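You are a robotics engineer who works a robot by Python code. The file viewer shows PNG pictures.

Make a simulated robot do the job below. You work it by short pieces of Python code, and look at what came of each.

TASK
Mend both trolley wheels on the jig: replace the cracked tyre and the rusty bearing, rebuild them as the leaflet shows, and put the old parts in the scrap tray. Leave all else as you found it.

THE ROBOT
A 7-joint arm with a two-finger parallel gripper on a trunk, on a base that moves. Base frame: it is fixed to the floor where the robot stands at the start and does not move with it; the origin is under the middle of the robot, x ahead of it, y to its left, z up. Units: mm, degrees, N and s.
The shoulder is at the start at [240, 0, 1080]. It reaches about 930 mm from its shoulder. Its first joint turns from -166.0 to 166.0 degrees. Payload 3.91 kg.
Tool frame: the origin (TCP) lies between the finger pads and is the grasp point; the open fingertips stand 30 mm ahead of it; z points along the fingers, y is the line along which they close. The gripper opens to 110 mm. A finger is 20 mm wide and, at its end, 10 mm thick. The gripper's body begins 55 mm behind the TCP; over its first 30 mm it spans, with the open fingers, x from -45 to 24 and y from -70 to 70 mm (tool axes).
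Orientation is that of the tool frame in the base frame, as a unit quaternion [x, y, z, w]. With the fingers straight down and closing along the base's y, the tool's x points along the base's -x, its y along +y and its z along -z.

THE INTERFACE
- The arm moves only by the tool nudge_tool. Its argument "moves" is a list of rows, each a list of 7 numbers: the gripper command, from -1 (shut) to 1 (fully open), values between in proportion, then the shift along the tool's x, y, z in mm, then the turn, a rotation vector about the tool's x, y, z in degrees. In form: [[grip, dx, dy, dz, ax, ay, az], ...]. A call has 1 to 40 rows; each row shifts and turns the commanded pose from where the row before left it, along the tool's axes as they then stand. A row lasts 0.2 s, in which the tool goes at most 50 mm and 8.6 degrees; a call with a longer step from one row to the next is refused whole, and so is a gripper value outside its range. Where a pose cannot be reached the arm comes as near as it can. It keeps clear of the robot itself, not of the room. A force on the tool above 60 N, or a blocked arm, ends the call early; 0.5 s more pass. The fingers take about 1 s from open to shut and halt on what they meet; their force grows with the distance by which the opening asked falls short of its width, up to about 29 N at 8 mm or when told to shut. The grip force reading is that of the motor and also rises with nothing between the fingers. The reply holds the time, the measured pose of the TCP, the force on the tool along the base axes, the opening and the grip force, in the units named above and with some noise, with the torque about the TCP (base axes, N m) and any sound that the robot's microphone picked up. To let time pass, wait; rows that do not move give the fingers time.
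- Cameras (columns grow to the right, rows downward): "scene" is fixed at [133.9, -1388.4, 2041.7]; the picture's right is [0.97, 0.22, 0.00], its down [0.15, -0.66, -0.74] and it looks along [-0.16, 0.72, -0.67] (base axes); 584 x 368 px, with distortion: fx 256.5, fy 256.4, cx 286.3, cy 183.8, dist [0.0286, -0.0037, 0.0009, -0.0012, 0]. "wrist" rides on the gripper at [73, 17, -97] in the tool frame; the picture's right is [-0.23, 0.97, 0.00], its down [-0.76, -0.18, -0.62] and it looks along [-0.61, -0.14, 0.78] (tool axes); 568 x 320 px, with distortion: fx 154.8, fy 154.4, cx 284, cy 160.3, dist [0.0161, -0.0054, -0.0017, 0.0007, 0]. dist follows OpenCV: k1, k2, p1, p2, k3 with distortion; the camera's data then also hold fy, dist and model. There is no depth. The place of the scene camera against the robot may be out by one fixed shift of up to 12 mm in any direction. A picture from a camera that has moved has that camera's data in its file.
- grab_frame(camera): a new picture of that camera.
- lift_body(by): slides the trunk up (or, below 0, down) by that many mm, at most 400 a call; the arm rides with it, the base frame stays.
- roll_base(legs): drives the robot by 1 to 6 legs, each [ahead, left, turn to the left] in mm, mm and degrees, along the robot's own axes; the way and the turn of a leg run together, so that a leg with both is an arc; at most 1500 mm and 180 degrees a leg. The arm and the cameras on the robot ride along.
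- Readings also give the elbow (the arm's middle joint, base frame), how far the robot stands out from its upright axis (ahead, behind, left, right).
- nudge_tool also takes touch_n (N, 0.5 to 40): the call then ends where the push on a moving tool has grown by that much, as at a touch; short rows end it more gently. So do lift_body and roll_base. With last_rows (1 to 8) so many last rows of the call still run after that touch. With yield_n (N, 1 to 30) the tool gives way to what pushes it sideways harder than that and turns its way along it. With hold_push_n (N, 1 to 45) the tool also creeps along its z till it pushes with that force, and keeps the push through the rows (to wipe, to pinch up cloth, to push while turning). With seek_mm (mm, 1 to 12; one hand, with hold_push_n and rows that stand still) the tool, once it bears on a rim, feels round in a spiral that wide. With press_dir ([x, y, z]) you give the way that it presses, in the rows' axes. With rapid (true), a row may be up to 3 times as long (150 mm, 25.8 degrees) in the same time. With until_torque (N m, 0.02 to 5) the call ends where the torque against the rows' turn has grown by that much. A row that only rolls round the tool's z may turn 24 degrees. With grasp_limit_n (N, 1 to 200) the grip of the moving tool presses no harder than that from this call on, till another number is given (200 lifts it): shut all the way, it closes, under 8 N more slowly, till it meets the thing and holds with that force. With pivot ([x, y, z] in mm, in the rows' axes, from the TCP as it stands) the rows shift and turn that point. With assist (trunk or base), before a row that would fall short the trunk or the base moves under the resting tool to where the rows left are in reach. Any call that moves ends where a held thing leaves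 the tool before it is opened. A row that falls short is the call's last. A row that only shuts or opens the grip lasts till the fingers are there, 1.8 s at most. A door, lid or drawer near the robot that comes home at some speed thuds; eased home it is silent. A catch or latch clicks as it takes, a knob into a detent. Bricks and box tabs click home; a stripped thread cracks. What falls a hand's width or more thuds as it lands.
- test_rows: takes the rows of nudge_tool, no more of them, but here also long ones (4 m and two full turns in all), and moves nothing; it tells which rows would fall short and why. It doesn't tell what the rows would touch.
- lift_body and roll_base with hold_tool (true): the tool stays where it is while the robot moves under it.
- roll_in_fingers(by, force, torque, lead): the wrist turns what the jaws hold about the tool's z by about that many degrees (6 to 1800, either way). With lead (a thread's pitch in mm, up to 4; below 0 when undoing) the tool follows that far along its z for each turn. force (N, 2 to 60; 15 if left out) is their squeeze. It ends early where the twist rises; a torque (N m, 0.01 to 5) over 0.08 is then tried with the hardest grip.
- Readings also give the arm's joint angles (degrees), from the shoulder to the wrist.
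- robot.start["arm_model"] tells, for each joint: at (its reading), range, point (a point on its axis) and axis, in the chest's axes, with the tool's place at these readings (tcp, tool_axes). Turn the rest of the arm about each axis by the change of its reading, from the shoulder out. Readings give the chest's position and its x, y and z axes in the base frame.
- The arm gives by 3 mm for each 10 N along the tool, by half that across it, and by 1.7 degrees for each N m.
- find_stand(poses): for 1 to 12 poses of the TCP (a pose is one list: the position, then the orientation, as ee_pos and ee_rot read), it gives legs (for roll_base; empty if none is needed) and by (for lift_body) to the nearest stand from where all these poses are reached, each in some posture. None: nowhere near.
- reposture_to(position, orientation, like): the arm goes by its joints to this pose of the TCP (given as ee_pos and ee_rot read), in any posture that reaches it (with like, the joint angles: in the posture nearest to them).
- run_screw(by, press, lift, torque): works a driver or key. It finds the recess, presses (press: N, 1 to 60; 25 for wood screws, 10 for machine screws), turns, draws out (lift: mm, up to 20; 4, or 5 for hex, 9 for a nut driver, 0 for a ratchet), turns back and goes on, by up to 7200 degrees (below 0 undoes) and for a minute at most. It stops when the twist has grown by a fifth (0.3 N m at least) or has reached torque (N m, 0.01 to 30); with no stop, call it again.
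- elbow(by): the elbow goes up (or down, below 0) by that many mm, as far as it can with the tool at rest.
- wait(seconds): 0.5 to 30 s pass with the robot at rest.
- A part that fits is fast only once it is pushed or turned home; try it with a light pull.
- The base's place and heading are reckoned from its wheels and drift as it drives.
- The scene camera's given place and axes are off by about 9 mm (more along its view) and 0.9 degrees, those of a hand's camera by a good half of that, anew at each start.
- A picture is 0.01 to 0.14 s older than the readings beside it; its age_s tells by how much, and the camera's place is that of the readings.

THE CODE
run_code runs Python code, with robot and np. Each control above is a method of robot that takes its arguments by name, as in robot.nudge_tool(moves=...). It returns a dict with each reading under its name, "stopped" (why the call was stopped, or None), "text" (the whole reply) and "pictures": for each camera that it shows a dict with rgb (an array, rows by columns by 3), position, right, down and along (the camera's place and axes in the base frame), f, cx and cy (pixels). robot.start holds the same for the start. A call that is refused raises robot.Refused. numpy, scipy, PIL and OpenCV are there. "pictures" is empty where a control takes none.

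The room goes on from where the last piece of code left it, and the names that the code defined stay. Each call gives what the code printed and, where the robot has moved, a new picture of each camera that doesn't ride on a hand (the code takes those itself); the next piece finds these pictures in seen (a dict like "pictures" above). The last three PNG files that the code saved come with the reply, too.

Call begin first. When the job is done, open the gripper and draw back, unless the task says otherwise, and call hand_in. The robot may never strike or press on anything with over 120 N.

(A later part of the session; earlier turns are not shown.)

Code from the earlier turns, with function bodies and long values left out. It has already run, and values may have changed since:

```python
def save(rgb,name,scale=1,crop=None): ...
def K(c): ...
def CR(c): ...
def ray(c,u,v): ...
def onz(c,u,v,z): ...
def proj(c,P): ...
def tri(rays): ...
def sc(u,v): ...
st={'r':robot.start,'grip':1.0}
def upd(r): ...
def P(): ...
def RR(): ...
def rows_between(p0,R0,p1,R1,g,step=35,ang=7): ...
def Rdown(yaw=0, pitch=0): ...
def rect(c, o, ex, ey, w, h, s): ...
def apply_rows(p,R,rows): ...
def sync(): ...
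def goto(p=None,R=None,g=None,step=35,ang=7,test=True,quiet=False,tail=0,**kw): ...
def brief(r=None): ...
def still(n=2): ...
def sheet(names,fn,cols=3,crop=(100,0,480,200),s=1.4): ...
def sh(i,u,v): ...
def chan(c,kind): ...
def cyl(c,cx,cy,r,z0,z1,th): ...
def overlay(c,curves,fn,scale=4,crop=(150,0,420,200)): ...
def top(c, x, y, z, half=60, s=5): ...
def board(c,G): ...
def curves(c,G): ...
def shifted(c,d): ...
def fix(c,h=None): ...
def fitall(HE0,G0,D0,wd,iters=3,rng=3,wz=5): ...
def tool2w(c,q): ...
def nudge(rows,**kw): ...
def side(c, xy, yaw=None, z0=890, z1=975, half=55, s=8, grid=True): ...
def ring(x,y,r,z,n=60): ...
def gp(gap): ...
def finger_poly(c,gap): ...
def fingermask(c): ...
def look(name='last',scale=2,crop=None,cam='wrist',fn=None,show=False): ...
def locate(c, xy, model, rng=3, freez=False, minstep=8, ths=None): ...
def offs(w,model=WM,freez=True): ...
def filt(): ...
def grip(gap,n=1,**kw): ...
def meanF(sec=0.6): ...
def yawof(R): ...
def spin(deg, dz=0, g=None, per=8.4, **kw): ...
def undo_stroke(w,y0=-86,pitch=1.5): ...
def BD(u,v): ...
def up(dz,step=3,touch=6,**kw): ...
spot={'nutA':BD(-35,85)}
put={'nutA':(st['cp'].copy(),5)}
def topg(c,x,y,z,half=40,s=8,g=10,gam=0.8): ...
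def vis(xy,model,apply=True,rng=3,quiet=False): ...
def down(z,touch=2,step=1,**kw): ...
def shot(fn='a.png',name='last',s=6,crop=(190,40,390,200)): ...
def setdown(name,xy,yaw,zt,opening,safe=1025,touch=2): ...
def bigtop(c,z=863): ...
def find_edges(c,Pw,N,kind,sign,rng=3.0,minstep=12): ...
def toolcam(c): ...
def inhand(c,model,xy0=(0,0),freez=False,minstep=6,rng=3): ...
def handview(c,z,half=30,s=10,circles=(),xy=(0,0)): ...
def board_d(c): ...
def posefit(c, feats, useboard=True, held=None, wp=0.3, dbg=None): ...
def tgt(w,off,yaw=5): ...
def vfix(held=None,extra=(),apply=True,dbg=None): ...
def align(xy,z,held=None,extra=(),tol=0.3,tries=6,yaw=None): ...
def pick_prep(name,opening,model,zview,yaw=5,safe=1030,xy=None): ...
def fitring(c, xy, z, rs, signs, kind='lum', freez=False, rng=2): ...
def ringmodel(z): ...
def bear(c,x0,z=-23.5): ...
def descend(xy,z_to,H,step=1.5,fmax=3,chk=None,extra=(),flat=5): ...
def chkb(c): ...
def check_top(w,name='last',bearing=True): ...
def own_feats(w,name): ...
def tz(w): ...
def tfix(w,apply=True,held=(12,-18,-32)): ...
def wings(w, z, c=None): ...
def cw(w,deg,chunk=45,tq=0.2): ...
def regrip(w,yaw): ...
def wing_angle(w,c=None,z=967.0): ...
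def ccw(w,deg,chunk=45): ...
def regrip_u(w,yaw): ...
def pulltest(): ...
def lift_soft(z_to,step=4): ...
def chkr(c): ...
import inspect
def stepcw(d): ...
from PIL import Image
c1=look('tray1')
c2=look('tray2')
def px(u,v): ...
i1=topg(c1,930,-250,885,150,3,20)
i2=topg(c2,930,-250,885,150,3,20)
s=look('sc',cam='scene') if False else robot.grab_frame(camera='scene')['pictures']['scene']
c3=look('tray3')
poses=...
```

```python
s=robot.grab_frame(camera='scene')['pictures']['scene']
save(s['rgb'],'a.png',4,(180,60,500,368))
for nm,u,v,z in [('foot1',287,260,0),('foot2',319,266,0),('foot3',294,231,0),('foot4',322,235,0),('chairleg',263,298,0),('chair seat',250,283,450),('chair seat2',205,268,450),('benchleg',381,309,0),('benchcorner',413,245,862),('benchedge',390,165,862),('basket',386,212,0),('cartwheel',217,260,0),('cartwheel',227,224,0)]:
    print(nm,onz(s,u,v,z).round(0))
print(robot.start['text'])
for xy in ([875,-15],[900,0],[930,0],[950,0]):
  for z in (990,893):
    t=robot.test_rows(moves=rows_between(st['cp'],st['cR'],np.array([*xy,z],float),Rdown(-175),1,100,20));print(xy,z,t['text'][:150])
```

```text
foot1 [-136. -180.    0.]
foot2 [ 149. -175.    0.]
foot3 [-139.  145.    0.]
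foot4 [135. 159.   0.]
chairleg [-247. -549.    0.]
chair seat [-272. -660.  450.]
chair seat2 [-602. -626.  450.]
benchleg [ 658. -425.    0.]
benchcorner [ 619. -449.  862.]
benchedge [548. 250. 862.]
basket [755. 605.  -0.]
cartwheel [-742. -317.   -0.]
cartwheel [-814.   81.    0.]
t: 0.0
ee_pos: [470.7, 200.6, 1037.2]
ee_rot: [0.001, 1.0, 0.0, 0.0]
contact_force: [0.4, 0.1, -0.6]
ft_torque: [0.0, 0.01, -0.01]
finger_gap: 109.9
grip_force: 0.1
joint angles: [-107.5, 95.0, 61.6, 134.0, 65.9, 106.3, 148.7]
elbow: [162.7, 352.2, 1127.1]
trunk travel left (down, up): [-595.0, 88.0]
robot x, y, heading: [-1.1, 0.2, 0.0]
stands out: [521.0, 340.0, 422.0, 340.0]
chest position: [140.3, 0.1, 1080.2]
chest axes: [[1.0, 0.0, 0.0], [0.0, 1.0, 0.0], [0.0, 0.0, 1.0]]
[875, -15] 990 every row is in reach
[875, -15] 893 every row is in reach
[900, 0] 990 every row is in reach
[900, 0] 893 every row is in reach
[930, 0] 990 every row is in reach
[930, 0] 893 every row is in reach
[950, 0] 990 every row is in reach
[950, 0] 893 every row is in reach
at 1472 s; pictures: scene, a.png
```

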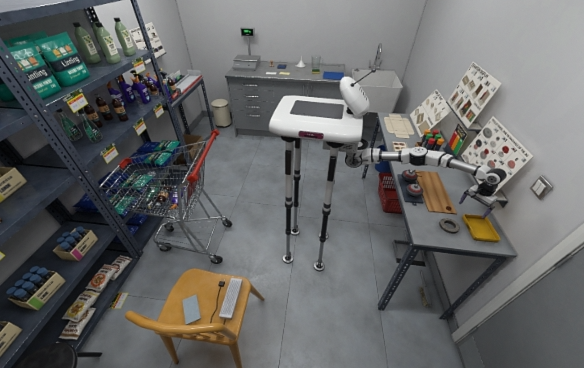

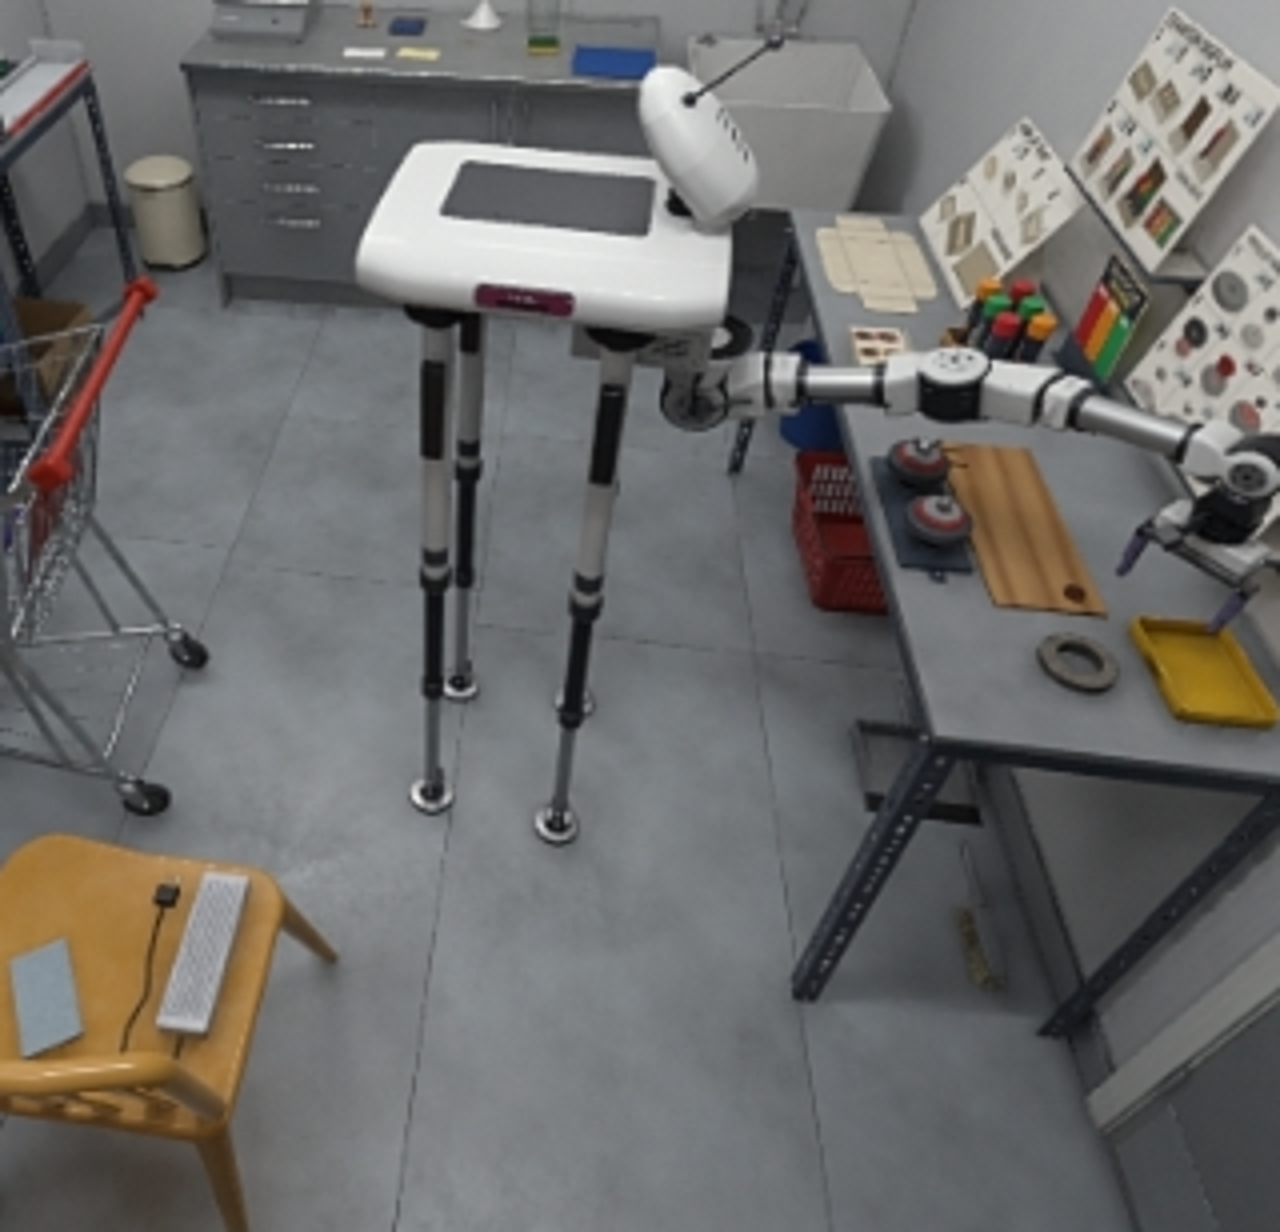

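```python
goto([700,-110,1070],Rdown(-175),tail=1)
r=upd(robot.roll_base(legs=[[120,-140,0]]));print(r['text'])
r=upd(robot.wait(seconds=1.0));sync();st['var']=1.0
brief()
goto([850,-240,1030],Rdown(-175),tail=2)
c1=look('tray5');save(c1['rgb'],'a.png',3,(60,0,500,320))
```

```text
t 1474.0 pos [698.7, -109.8, 1069.5] cmd [699.9, -110.0, 1070.0] yaw -174.8 z [0.004, -0.004, -1.0] F [-0.1, -0.4, -0.2] T [0.01, 0.0, -0.01] gap 110.0 gf 0.1 stop None
t: 1476.0
ee_pos: [817.1, -251.6, 1070.7]
ee_rot: [-0.044, 0.999, 0.0, 0.001]
contact_force: [-0.2, -0.5, 0.3]
ft_torque: [-0.01, 0.0, -0.02]
finger_gap: 110.0
grip_force: 0.0
joint angles: [-40.8, 109.0, 75.3, 100.9, 68.3, 99.9, 110.3]
elbow: [635.7, 53.1, 1200.1]
trunk travel left (down, up): [-589.0, 93.0]
robot x, y, heading: [119.1, -139.9, 0.0]
stands out: [748.0, 340.0, 340.0, 340.0]
chest position: [258.8, -142.0, 1073.5]
chest axes: [[1.0, -0.0012, -0.0001], [0.0012, 1.0, 0.0001], [0.0001, -0.0001, 1.0]]
t 1477.0 pos [817.3, -251.9, 1070.8] cmd [817.3, -251.9, 1070.8] yaw -175.0 z [0.002, -0.002, -1.0] F [0.6, 0.6, 0.5] T [-0.02, -0.02, 0.02] gap 110.0 gf 0.0 stop None
    mean force: [0.06, -0.19, 0.05]
t 1478.0 pos [850.6, -239.3, 1030.1] cmd [850.3, -239.6, 1030.1] yaw -175.0 z [0.0, -0.002, -1.0] F [-0.8, -1.4, 0.2] T [-0.06, 0.02, 0.02] gap 110.0 gf 0.0 stop None
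    mean force: [0.36, -0.19, -0.02]
at 1478 s; pictures: scene, a.png
```

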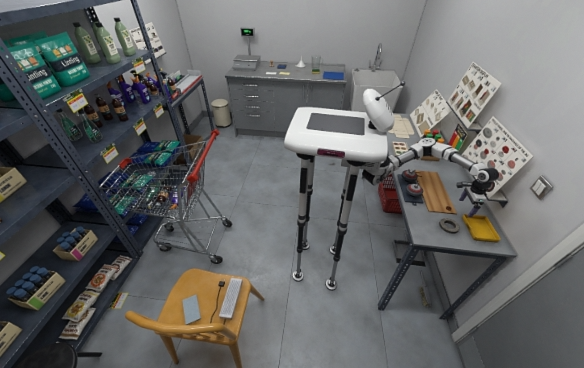

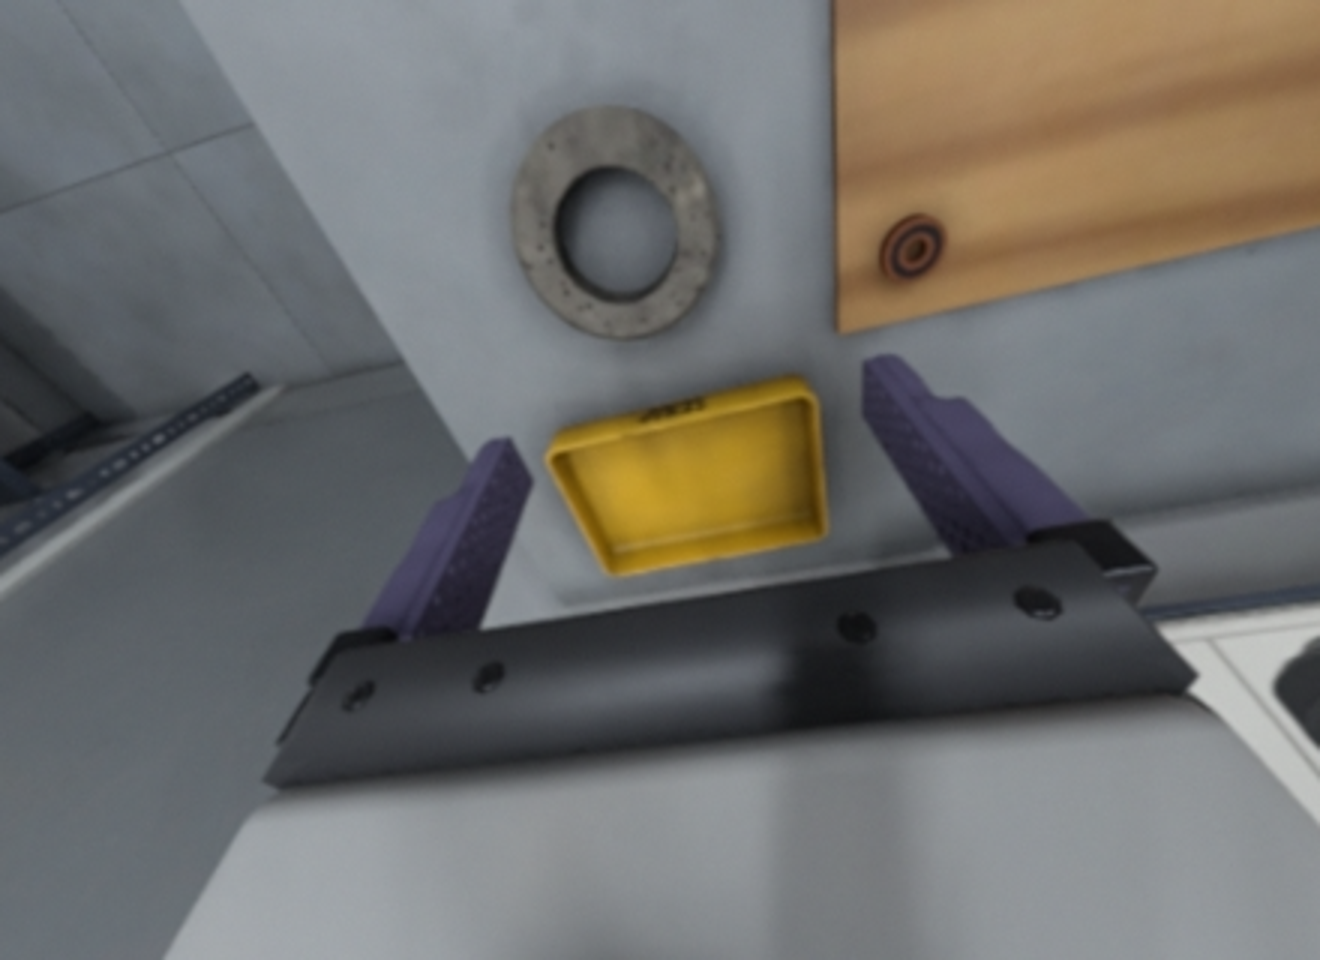

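```python
goto([860,-200,1030],Rdown(-175,-35),tail=2)
c2=look('sh1');save(c2['rgb'],'a.png',3,(60,0,500,320))
goto([870,-310,1000],Rdown(-160,-35),tail=2)
c3=look('sh2');save(c3['rgb'],'b.png',3,(60,0,500,320))
```

```text
t 1480.2 pos [859.2, -199.7, 1029.4] cmd [859.7, -199.9, 1029.8] yaw -174.9 z [0.569, 0.054, -0.821] F [0.3, 0.6, 0.2] T [-0.02, 0.01, 0.01] gap 110.0 gf 0.2 stop None
    mean force: [-0.17, 0.25, -0.03]
t 1481.6 pos [869.4, -307.6, 1000.3] cmd [869.8, -309.4, 1000.1] yaw -160.2 z [0.536, 0.199, -0.82] F [0.2, -0.5, -1.0] T [-0.02, -0.02, -0.04] gap 110.0 gf 0.1 stop None
    mean force: [0.68, -0.48, -0.38]
at 1482 s; pictures: scene, a.png, b.png
```

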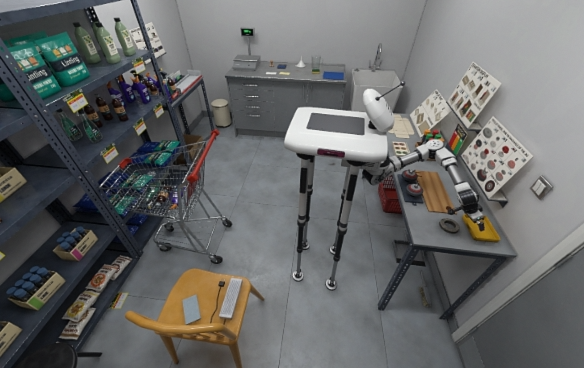

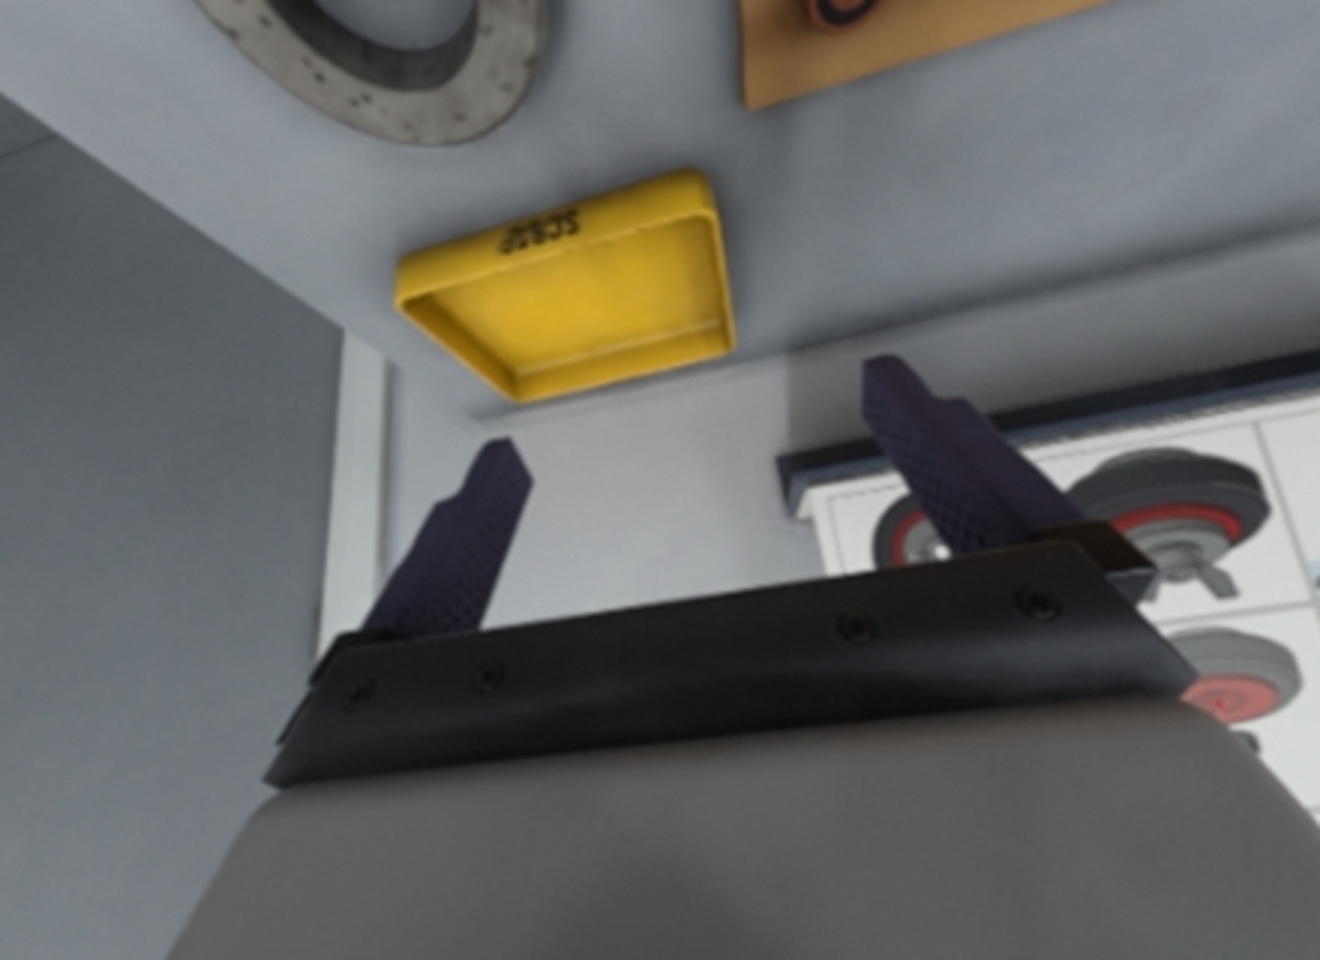

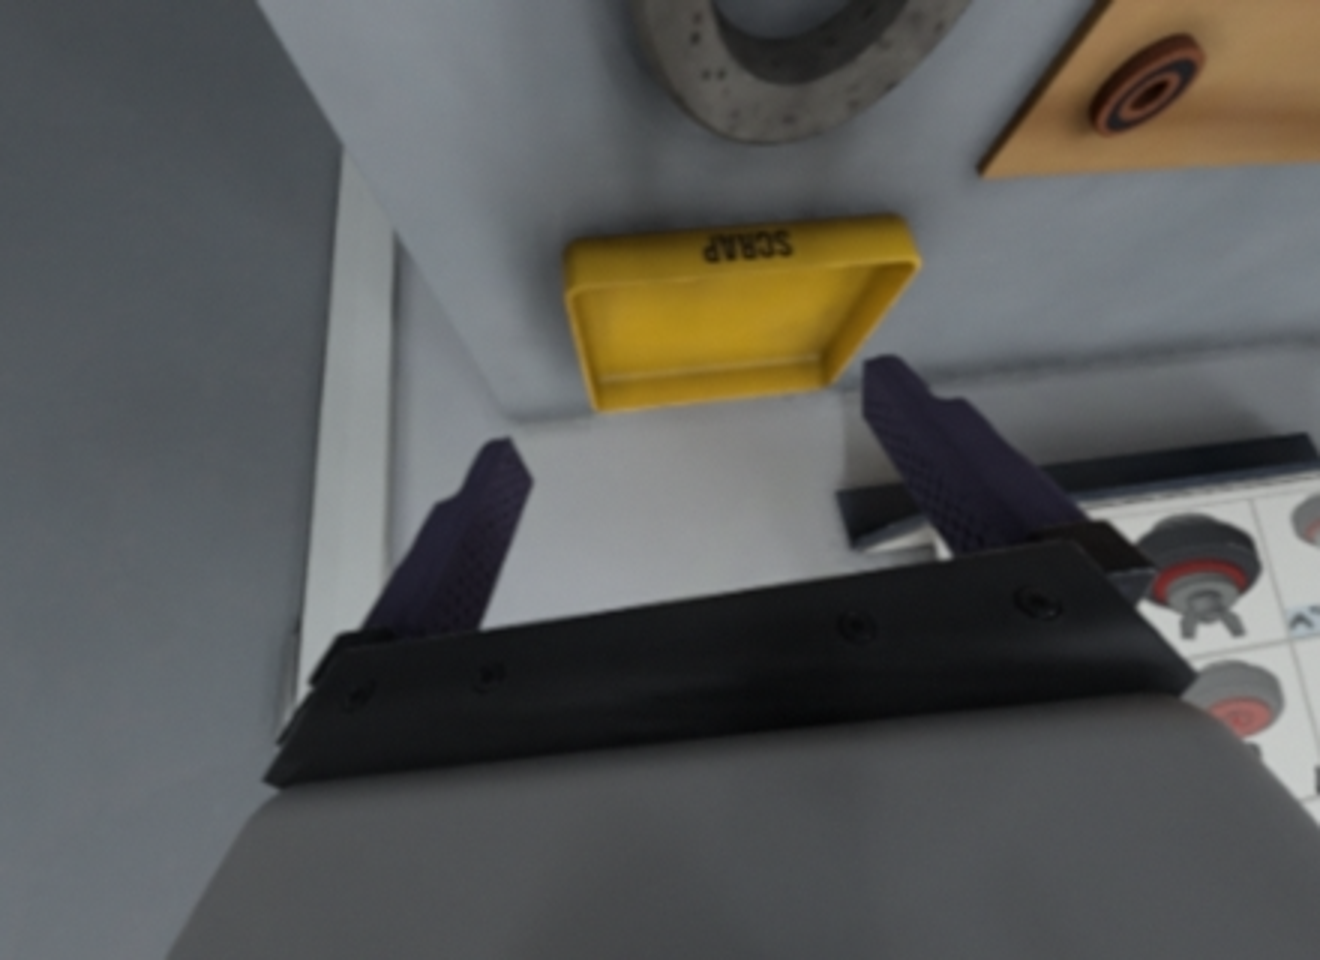

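```python
for nm,a,b in [('shelf back low',(778,459),(837,493)),('shelf back top',(790,516),(852,547)),('leaflet corner',(808,489),(935,530)),('farR',(518,401),(598,411)),('farL',(734,347),(830,386)),('nearR',(396,305),(566,295)),('nearL',(714,210),(920,261))]:
    print(nm,tri([ray(c2,*px(*a)),ray(c3,*px(*b))]))
for z in (985,995,1005): print(onz(c2,*px(795,478),z))
ims=[topg(c,979,-244,887,110,4,10) for c in (c1,c2,c3)]
Image.fromarray(np.concatenate(ims[:2],1)).save('a.png')
ims=[topg(c1,815,-265,882,70,6,10),topg(c1,841.5,-121,876,35,12,5)]
Image.fromarray(np.concatenate(ims,1)).save('b.png')
```

```text
shelf back low (array([1091.28, -130.68,  952.38]), [0.12719533179924825, 0.12719533179933173])
shelf back top (array([1089.13, -131.46,  998.63]), [0.6792705153010496, 0.6792705153011883])
leaflet corner (array([ 989.89, -137.05, 1005.42]), [0.30704075096720806, 0.3070407509673301])
farR (array([1043.73, -319.69,  888.79]), [0.4219745511386658, 0.4219745511387155])
farL (array([1021.89, -156.36,  890.32]), [0.9783739615094208, 0.9783739615091197])
nearR (array([ 927.88, -334.46,  889.15]), [0.35912985299982664, 0.3591298530000322])
nearL (array([ 908.22, -168.36,  888.75]), [0.35762283307768034, 0.3576228330777847])
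[1036.25 -132.7   985.  ]
[ 999.79 -140.4   995.  ]
[ 963.32 -148.09 1005.  ]
at 1482 s; pictures: a.png, b.png
```

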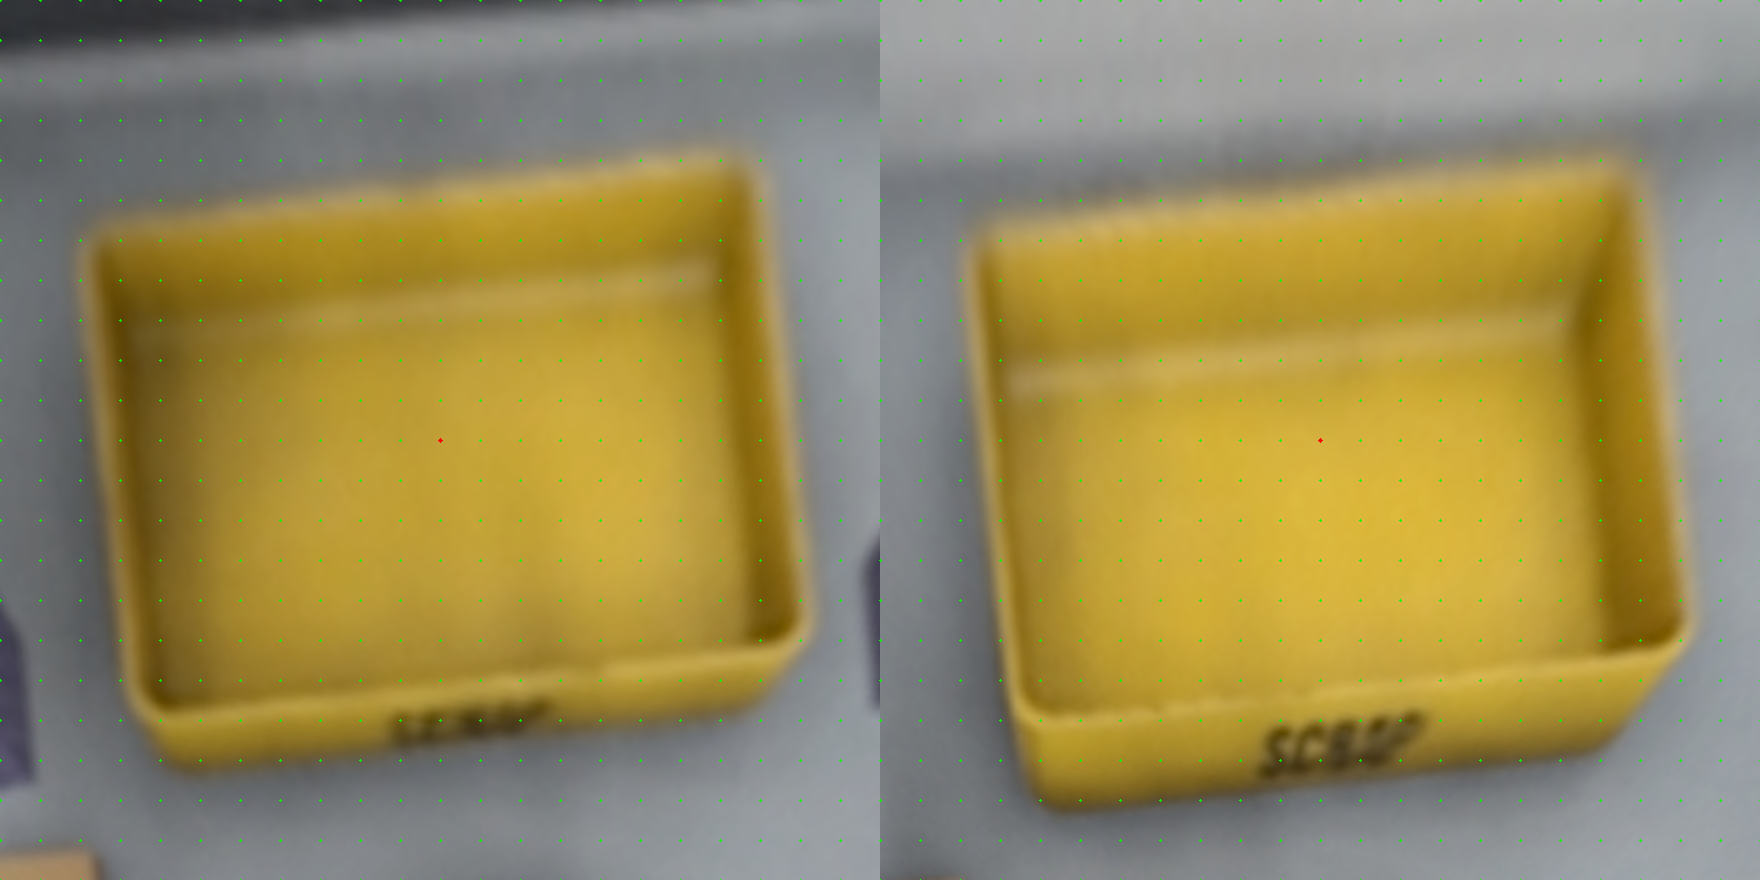

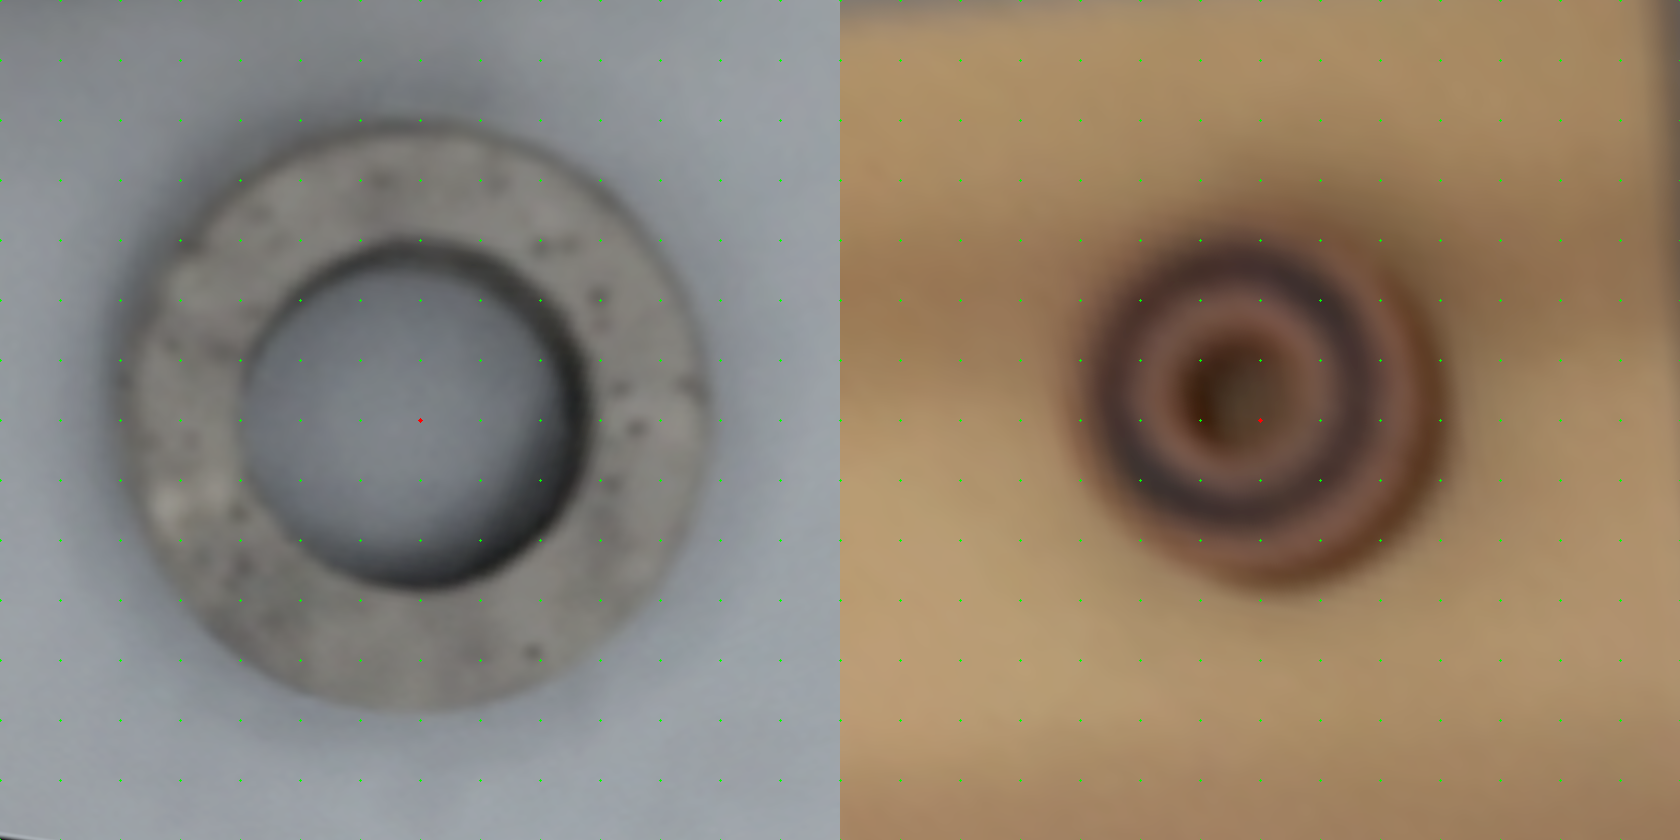

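```python
c=c3
def tray_(c,u,v):
    o,d=ray(c,u,v);Ri=c['TR'].inv();return Ri.apply(o-c['TP']),Ri.apply(d)
for p_ in [(265,780),(1195,680),(338,640),(1075,542),(275,795),(1185,700),(165,958),(1319,830)]:
    o,d=tray_(c,*px(*p_))
    print(p_,[ (o+d*(x-o[0])/d[0]).round(0).tolist() for x in (15,24,30)])
TC=np.array([976.5,-246.])
for p in ([*TC,1000],[*TC,940],[*TC,890],[816,-264,890],[843,-119,895]):
    t=robot.test_rows(moves=rows_between(st['cp'],st['cR'],np.array(p,float),Rdown(-145),1,100,20));print(p,t['text'][:200])
goto([843,-150,1020],Rdown(-145),g=gp(46),quiet=True)
goto([843.5,-119,990],Rdown(-145),quiet=True)
goto([843.5,-119,935],Rdown(-145),tail=2,step=20)
c=look('rusty2')
Image.fromarray(topg(c,843.5,-119,877,35,12,5)).save('a.png')
s=robot.grab_frame(camera='scene')['pictures']['scene']
save(s['rgb'],'b.png',7,(400,120,550,260))
```

```text
(265, 780) [[15.0, -63.0, -72.0], [24.0, -52.0, -76.0], [30.0, -44.0, -79.0]]
(1195, 680) [[15.0, 60.0, -73.0], [24.0, 53.0, -76.0], [30.0, 49.0, -79.0]]
(338, 640) [[15.0, -66.0, -48.0], [24.0, -54.0, -55.0], [30.0, -47.0, -60.0]]
(1075, 542) [[15.0, 61.0, -51.0], [24.0, 54.0, -58.0], [30.0, 50.0, -63.0]]
(275, 795) [[15.0, -60.0, -74.0], [24.0, -49.0, -78.0], [30.0, -42.0, -80.0]]
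(1185, 700) [[15.0, 57.0, -75.0], [24.0, 51.0, -78.0], [30.0, 47.0, -81.0]]
(165, 958) [[15.0, -62.0, -91.0], [24.0, -51.0, -92.0], [30.0, -44.0, -93.0]]
(1319, 830) [[15.0, 59.0, -87.0], [24.0, 52.0, -89.0], [30.0, 48.0, -90.0]]
[np.float64(976.5), np.float64(-246.0), 1000] every row is in reach
[np.float64(976.5), np.float64(-246.0), 940] every row is in reach
[np.float64(976.5), np.float64(-246.0), 890] every row is in reach
[816, -264, 890] every row is in reach
[843, -119, 895] every row is in reach
t 1485.2 pos [845.1, -118.8, 936.1] cmd [843.7, -119.0, 935.2] yaw -145.2 z [-0.003, 0.001, -1.0] F [0.0, -0.1, 0.5] T [-0.01, -0.02, -0.02] gap 45.7 gf 0.2 stop None
    mean force: [-0.04, 0.24, -0.4]
at 1485 s; pictures: scene, a.png, b.png
```

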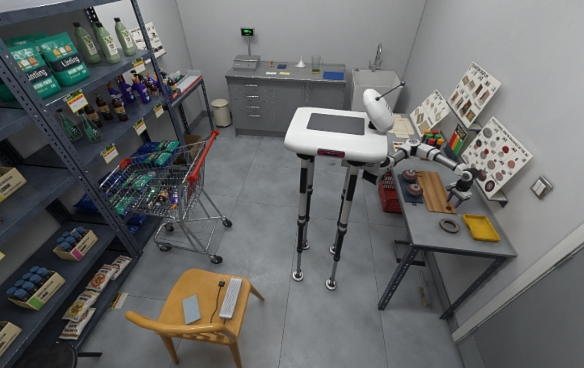

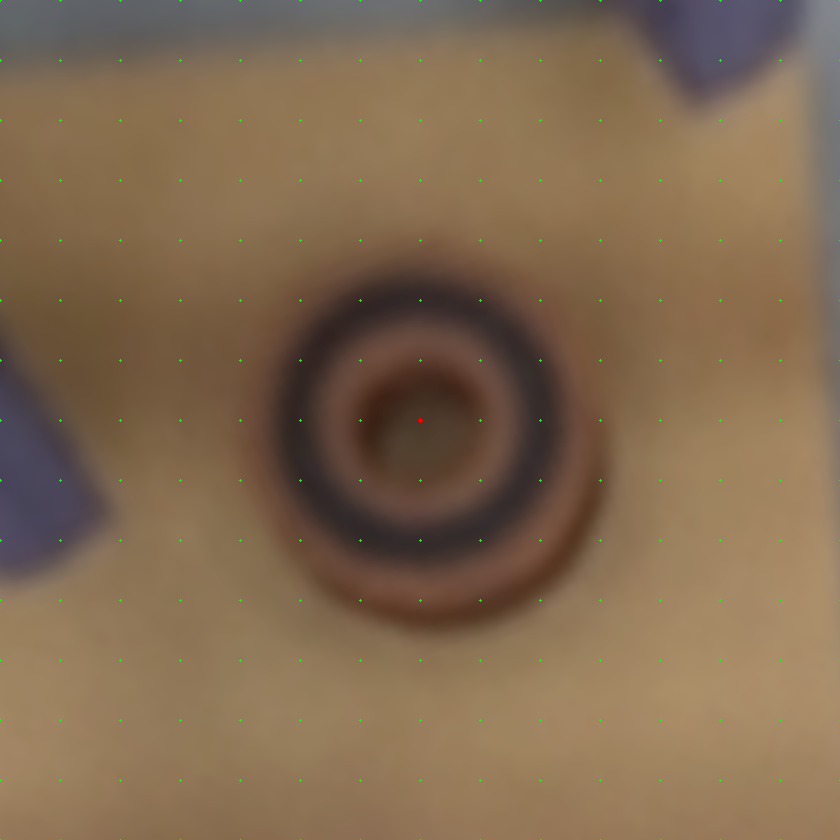

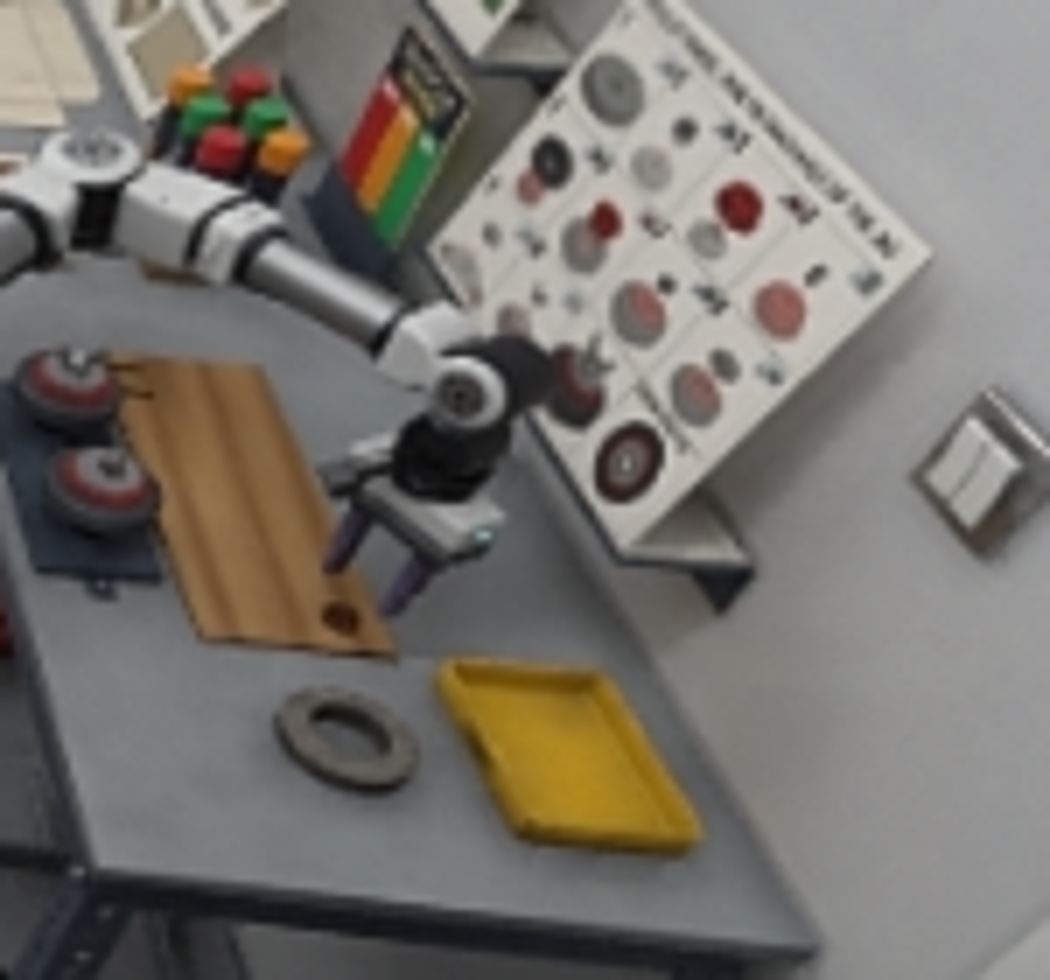

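```python
print(c['TP'])
goto([843.2,-118.9,912],step=10,quiet=True)
r=down(900.3,3,step=2);
grip(0,2);brief()
goto(st['cp']+[0,0,15],step=5,test=False,quiet=True)
goto([*st['cp'][:2],965],step=15,tail=1)
c=shot('a.png')
```

```text
[ 844.88 -118.86  935.56]
t 1487.8 pos [844.2, -120.5, 899.1] cmd [843.3, -119.0, 900.1] yaw -145.2 z [-0.003, 0.001, -1.0] F [0.7, -0.2, 0.3] T [0.02, 0.03, 0.03] gap 45.7 gf 0.0 stop None
t 1488.8 pos [844.2, -120.5, 899.0] cmd [843.3, -119.0, 900.1] yaw -144.8 z [-0.003, 0.001, -1.0] F [-0.1, 0.7, -0.6] T [0.0, 0.0, 0.01] gap 28.2 gf 28.8 stop None
    mean force: [-0.06, 0.19, 0.11]
t 1491.0 pos [843.0, -120.1, 965.2] cmd [843.2, -119.2, 965.0] yaw -144.8 z [-0.003, 0.001, -1.0] F [-0.7, -0.3, -0.3] T [-0.05, -0.01, -0.02] gap 28.2 gf 29.8 stop None
at 1491 s; pictures: scene, a.png
```

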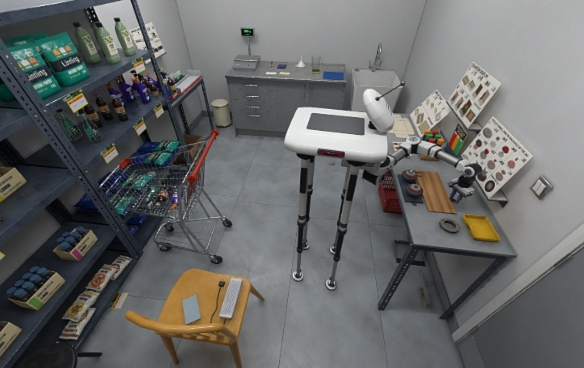

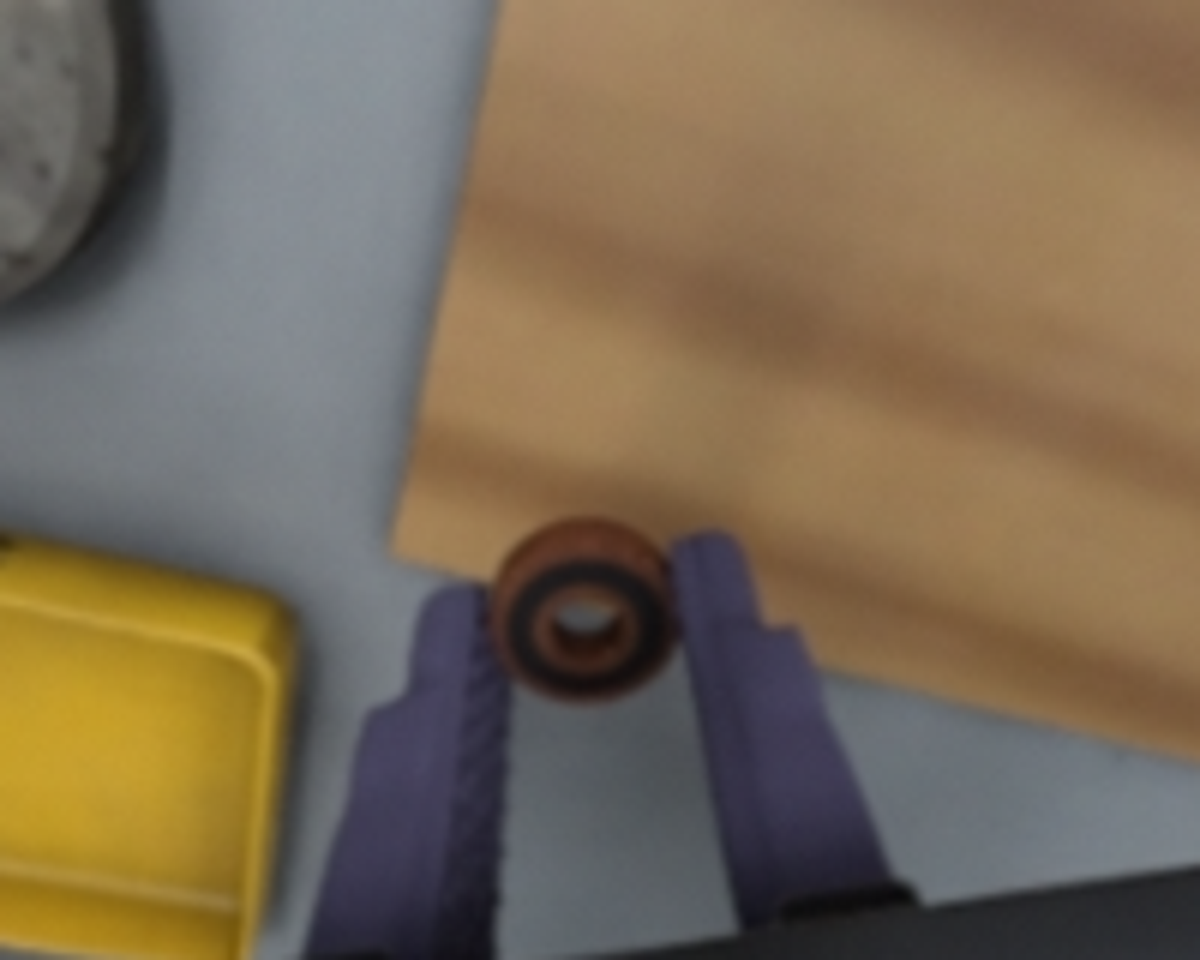

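```python
goto([860,-250,960],Rdown(-160),quiet=True,step=25)
goto([920,-250,945],quiet=True,step=25)
r=goto([977,-247,940],step=10,touch_n=5,tail=2)
c=look('overtray')
Image.fromarray(topg(c,976.5,-244.5,889,110,4,10)).save('a.png')
s=robot.grab_frame(camera='scene')['pictures']['scene']
save(s['rgb'],'b.png',7,(400,120,550,260))
```

```text
t 1496.6 pos [976.6, -248.0, 940.1] cmd [977.0, -247.1, 940.0] yaw -159.7 z [0.0, -0.002, -1.0] F [-0.7, 0.0, -0.4] T [-0.01, -0.02, 0.02] gap 28.2 gf 29.0 stop None
    mean force: [0.36, -0.15, -0.19]
at 1497 s; pictures: scene, a.png, b.png
```

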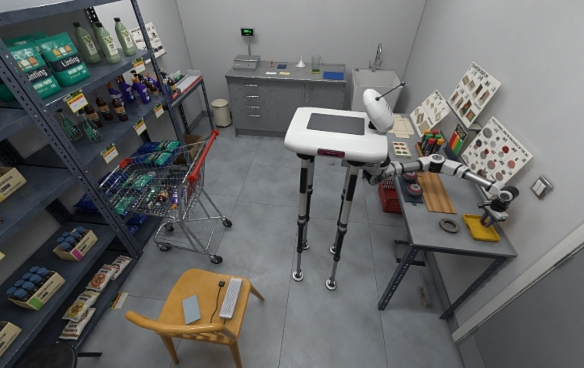

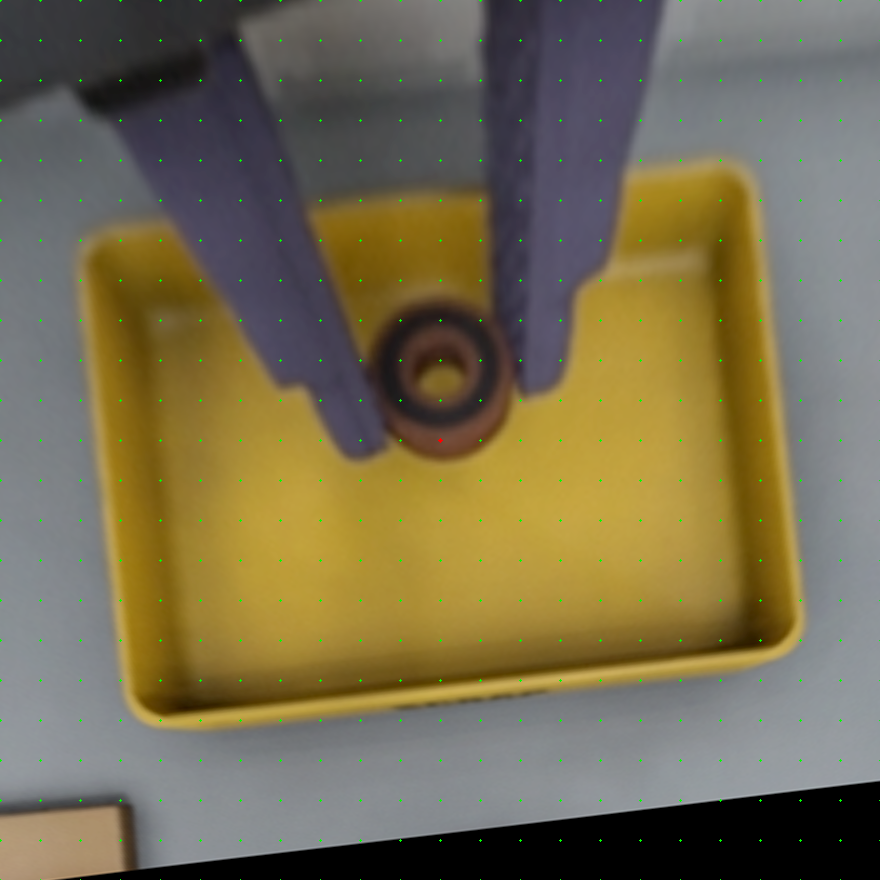

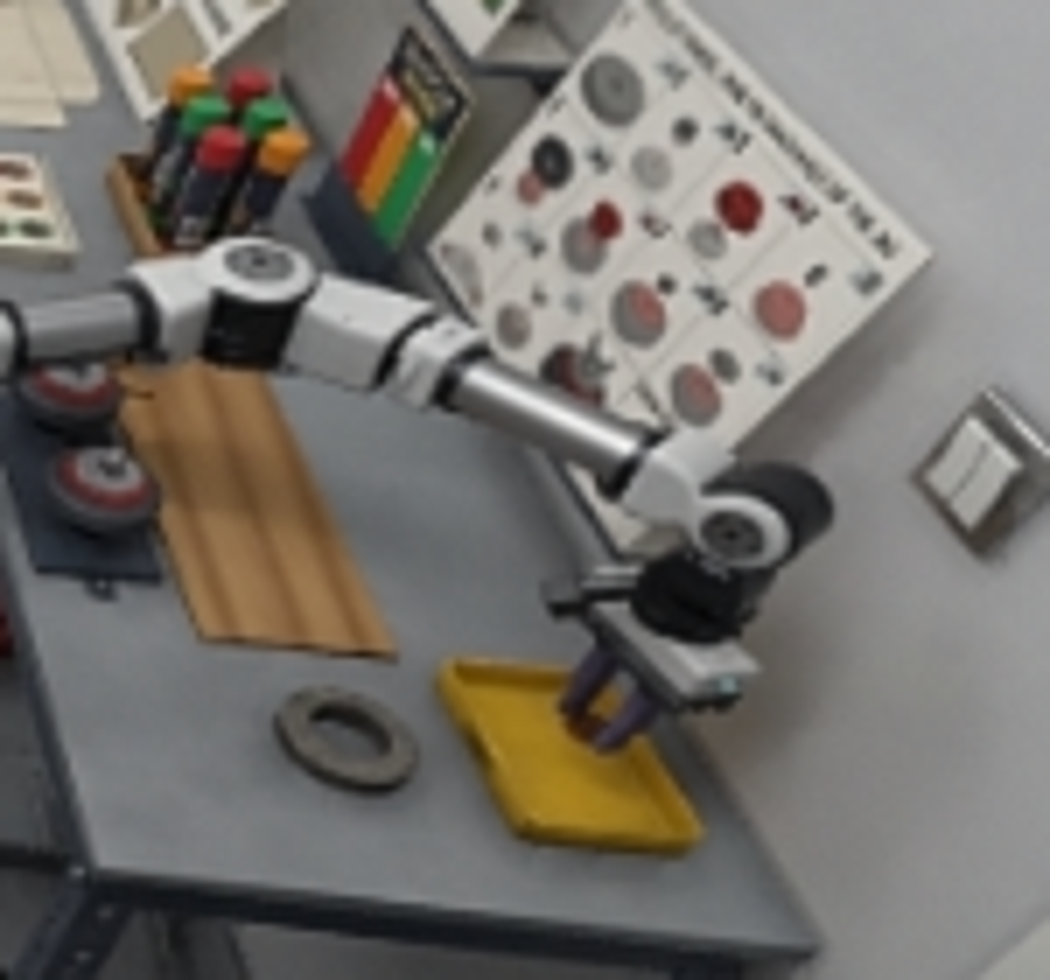

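```python
goto([976.5,-244.7,906],step=6,touch_n=4,tail=1)
r=down(890,2,step=1)
if r['stopped']:
    grip(42,2);brief()
    goto([*st['cp'][:2],945],step=10,tail=1)
    c=look('rusty_tray')
    Image.fromarray(topg(c,976.5,-244.5,873,100,4,10)).save('a.png')
```

```text
t 1498.4 pos [978.1, -245.2, 906.6] cmd [976.6, -244.7, 906.1] yaw -159.7 z [0.0, -0.002, -1.0] F [0.4, -0.6, -1.0] T [-0.04, 0.02, 0.02] gap 28.2 gf 28.7 stop None
t 1501.8 pos [977.4, -245.1, 895.5] cmd [976.6, -244.7, 895.5] yaw -159.7 z [0.0, -0.002, -1.0] F [0.7, 0.1, 0.5] T [-0.02, -0.04, -0.01] gap 28.2 gf 29.4 stop stopped in row 15: the force on the tool changed by as much as was asked; the commanded pose now lies on the row's line, as far along as the tool got
    stopped in row 15: the force on the tool changed by as much as was asked; the commanded pose now lies on the row's line, as far along as the tool got
t 1502.8 pos [977.4, -245.1, 895.5] cmd [976.9, -244.8, 895.5] yaw -159.7 z [0.0, -0.002, -1.0] F [-0.3, 0.2, 0.9] T [-0.02, -0.02, 0.02] gap 42.2 gf 0.1 stop None
    mean force: [0.0, 0.05, -0.12]
t 1504.2 pos [976.9, -244.0, 946.2] cmd [976.9, -244.7, 945.3] yaw -159.7 z [0.0, -0.002, -1.0] F [0.8, -0.1, 0.1] T [0.01, -0.05, 0.01] gap 42.2 gf 0.0 stop None
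at 1504 s; pictures: scene, a.png
```

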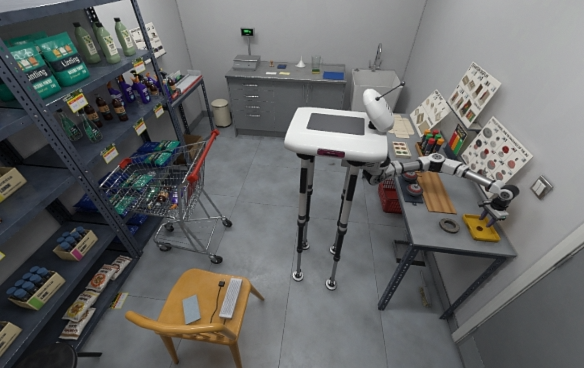

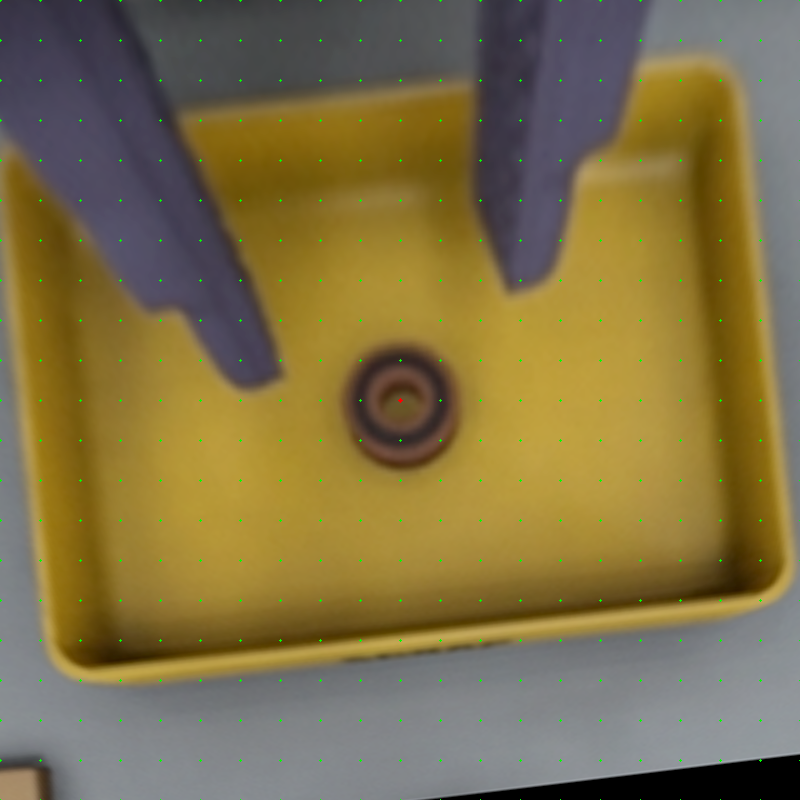

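```python
goto([900,-255,950],Rdown(-165),g=1,quiet=True,step=25)
goto([816,-264,950],step=25,tail=1,quiet=True)
goto([816,-264,925],step=10,tail=2)
c=look('tyre_pre');print(c['TP'])
Image.fromarray(topg(c,816,-264,882,70,6,10)).save('a.png')
x,e,n=locate(c,(816,-264),[(29,882,882,'lum',0)],minstep=4) if False else (None,None,None)
```

```text
t 1508.7 pos [816.6, -263.4, 923.9] cmd [816.1, -263.9, 924.8] yaw -164.8 z [0.0, 0.0, -1.0] F [-0.3, 0.0, -0.4] T [-0.02, -0.01, 0.01] gap 109.6 gf 0.0 stop None
    mean force: [-0.02, 0.22, 0.26]
[ 816.25 -263.48  923.75]
at 1509 s; pictures: scene, a.png
```

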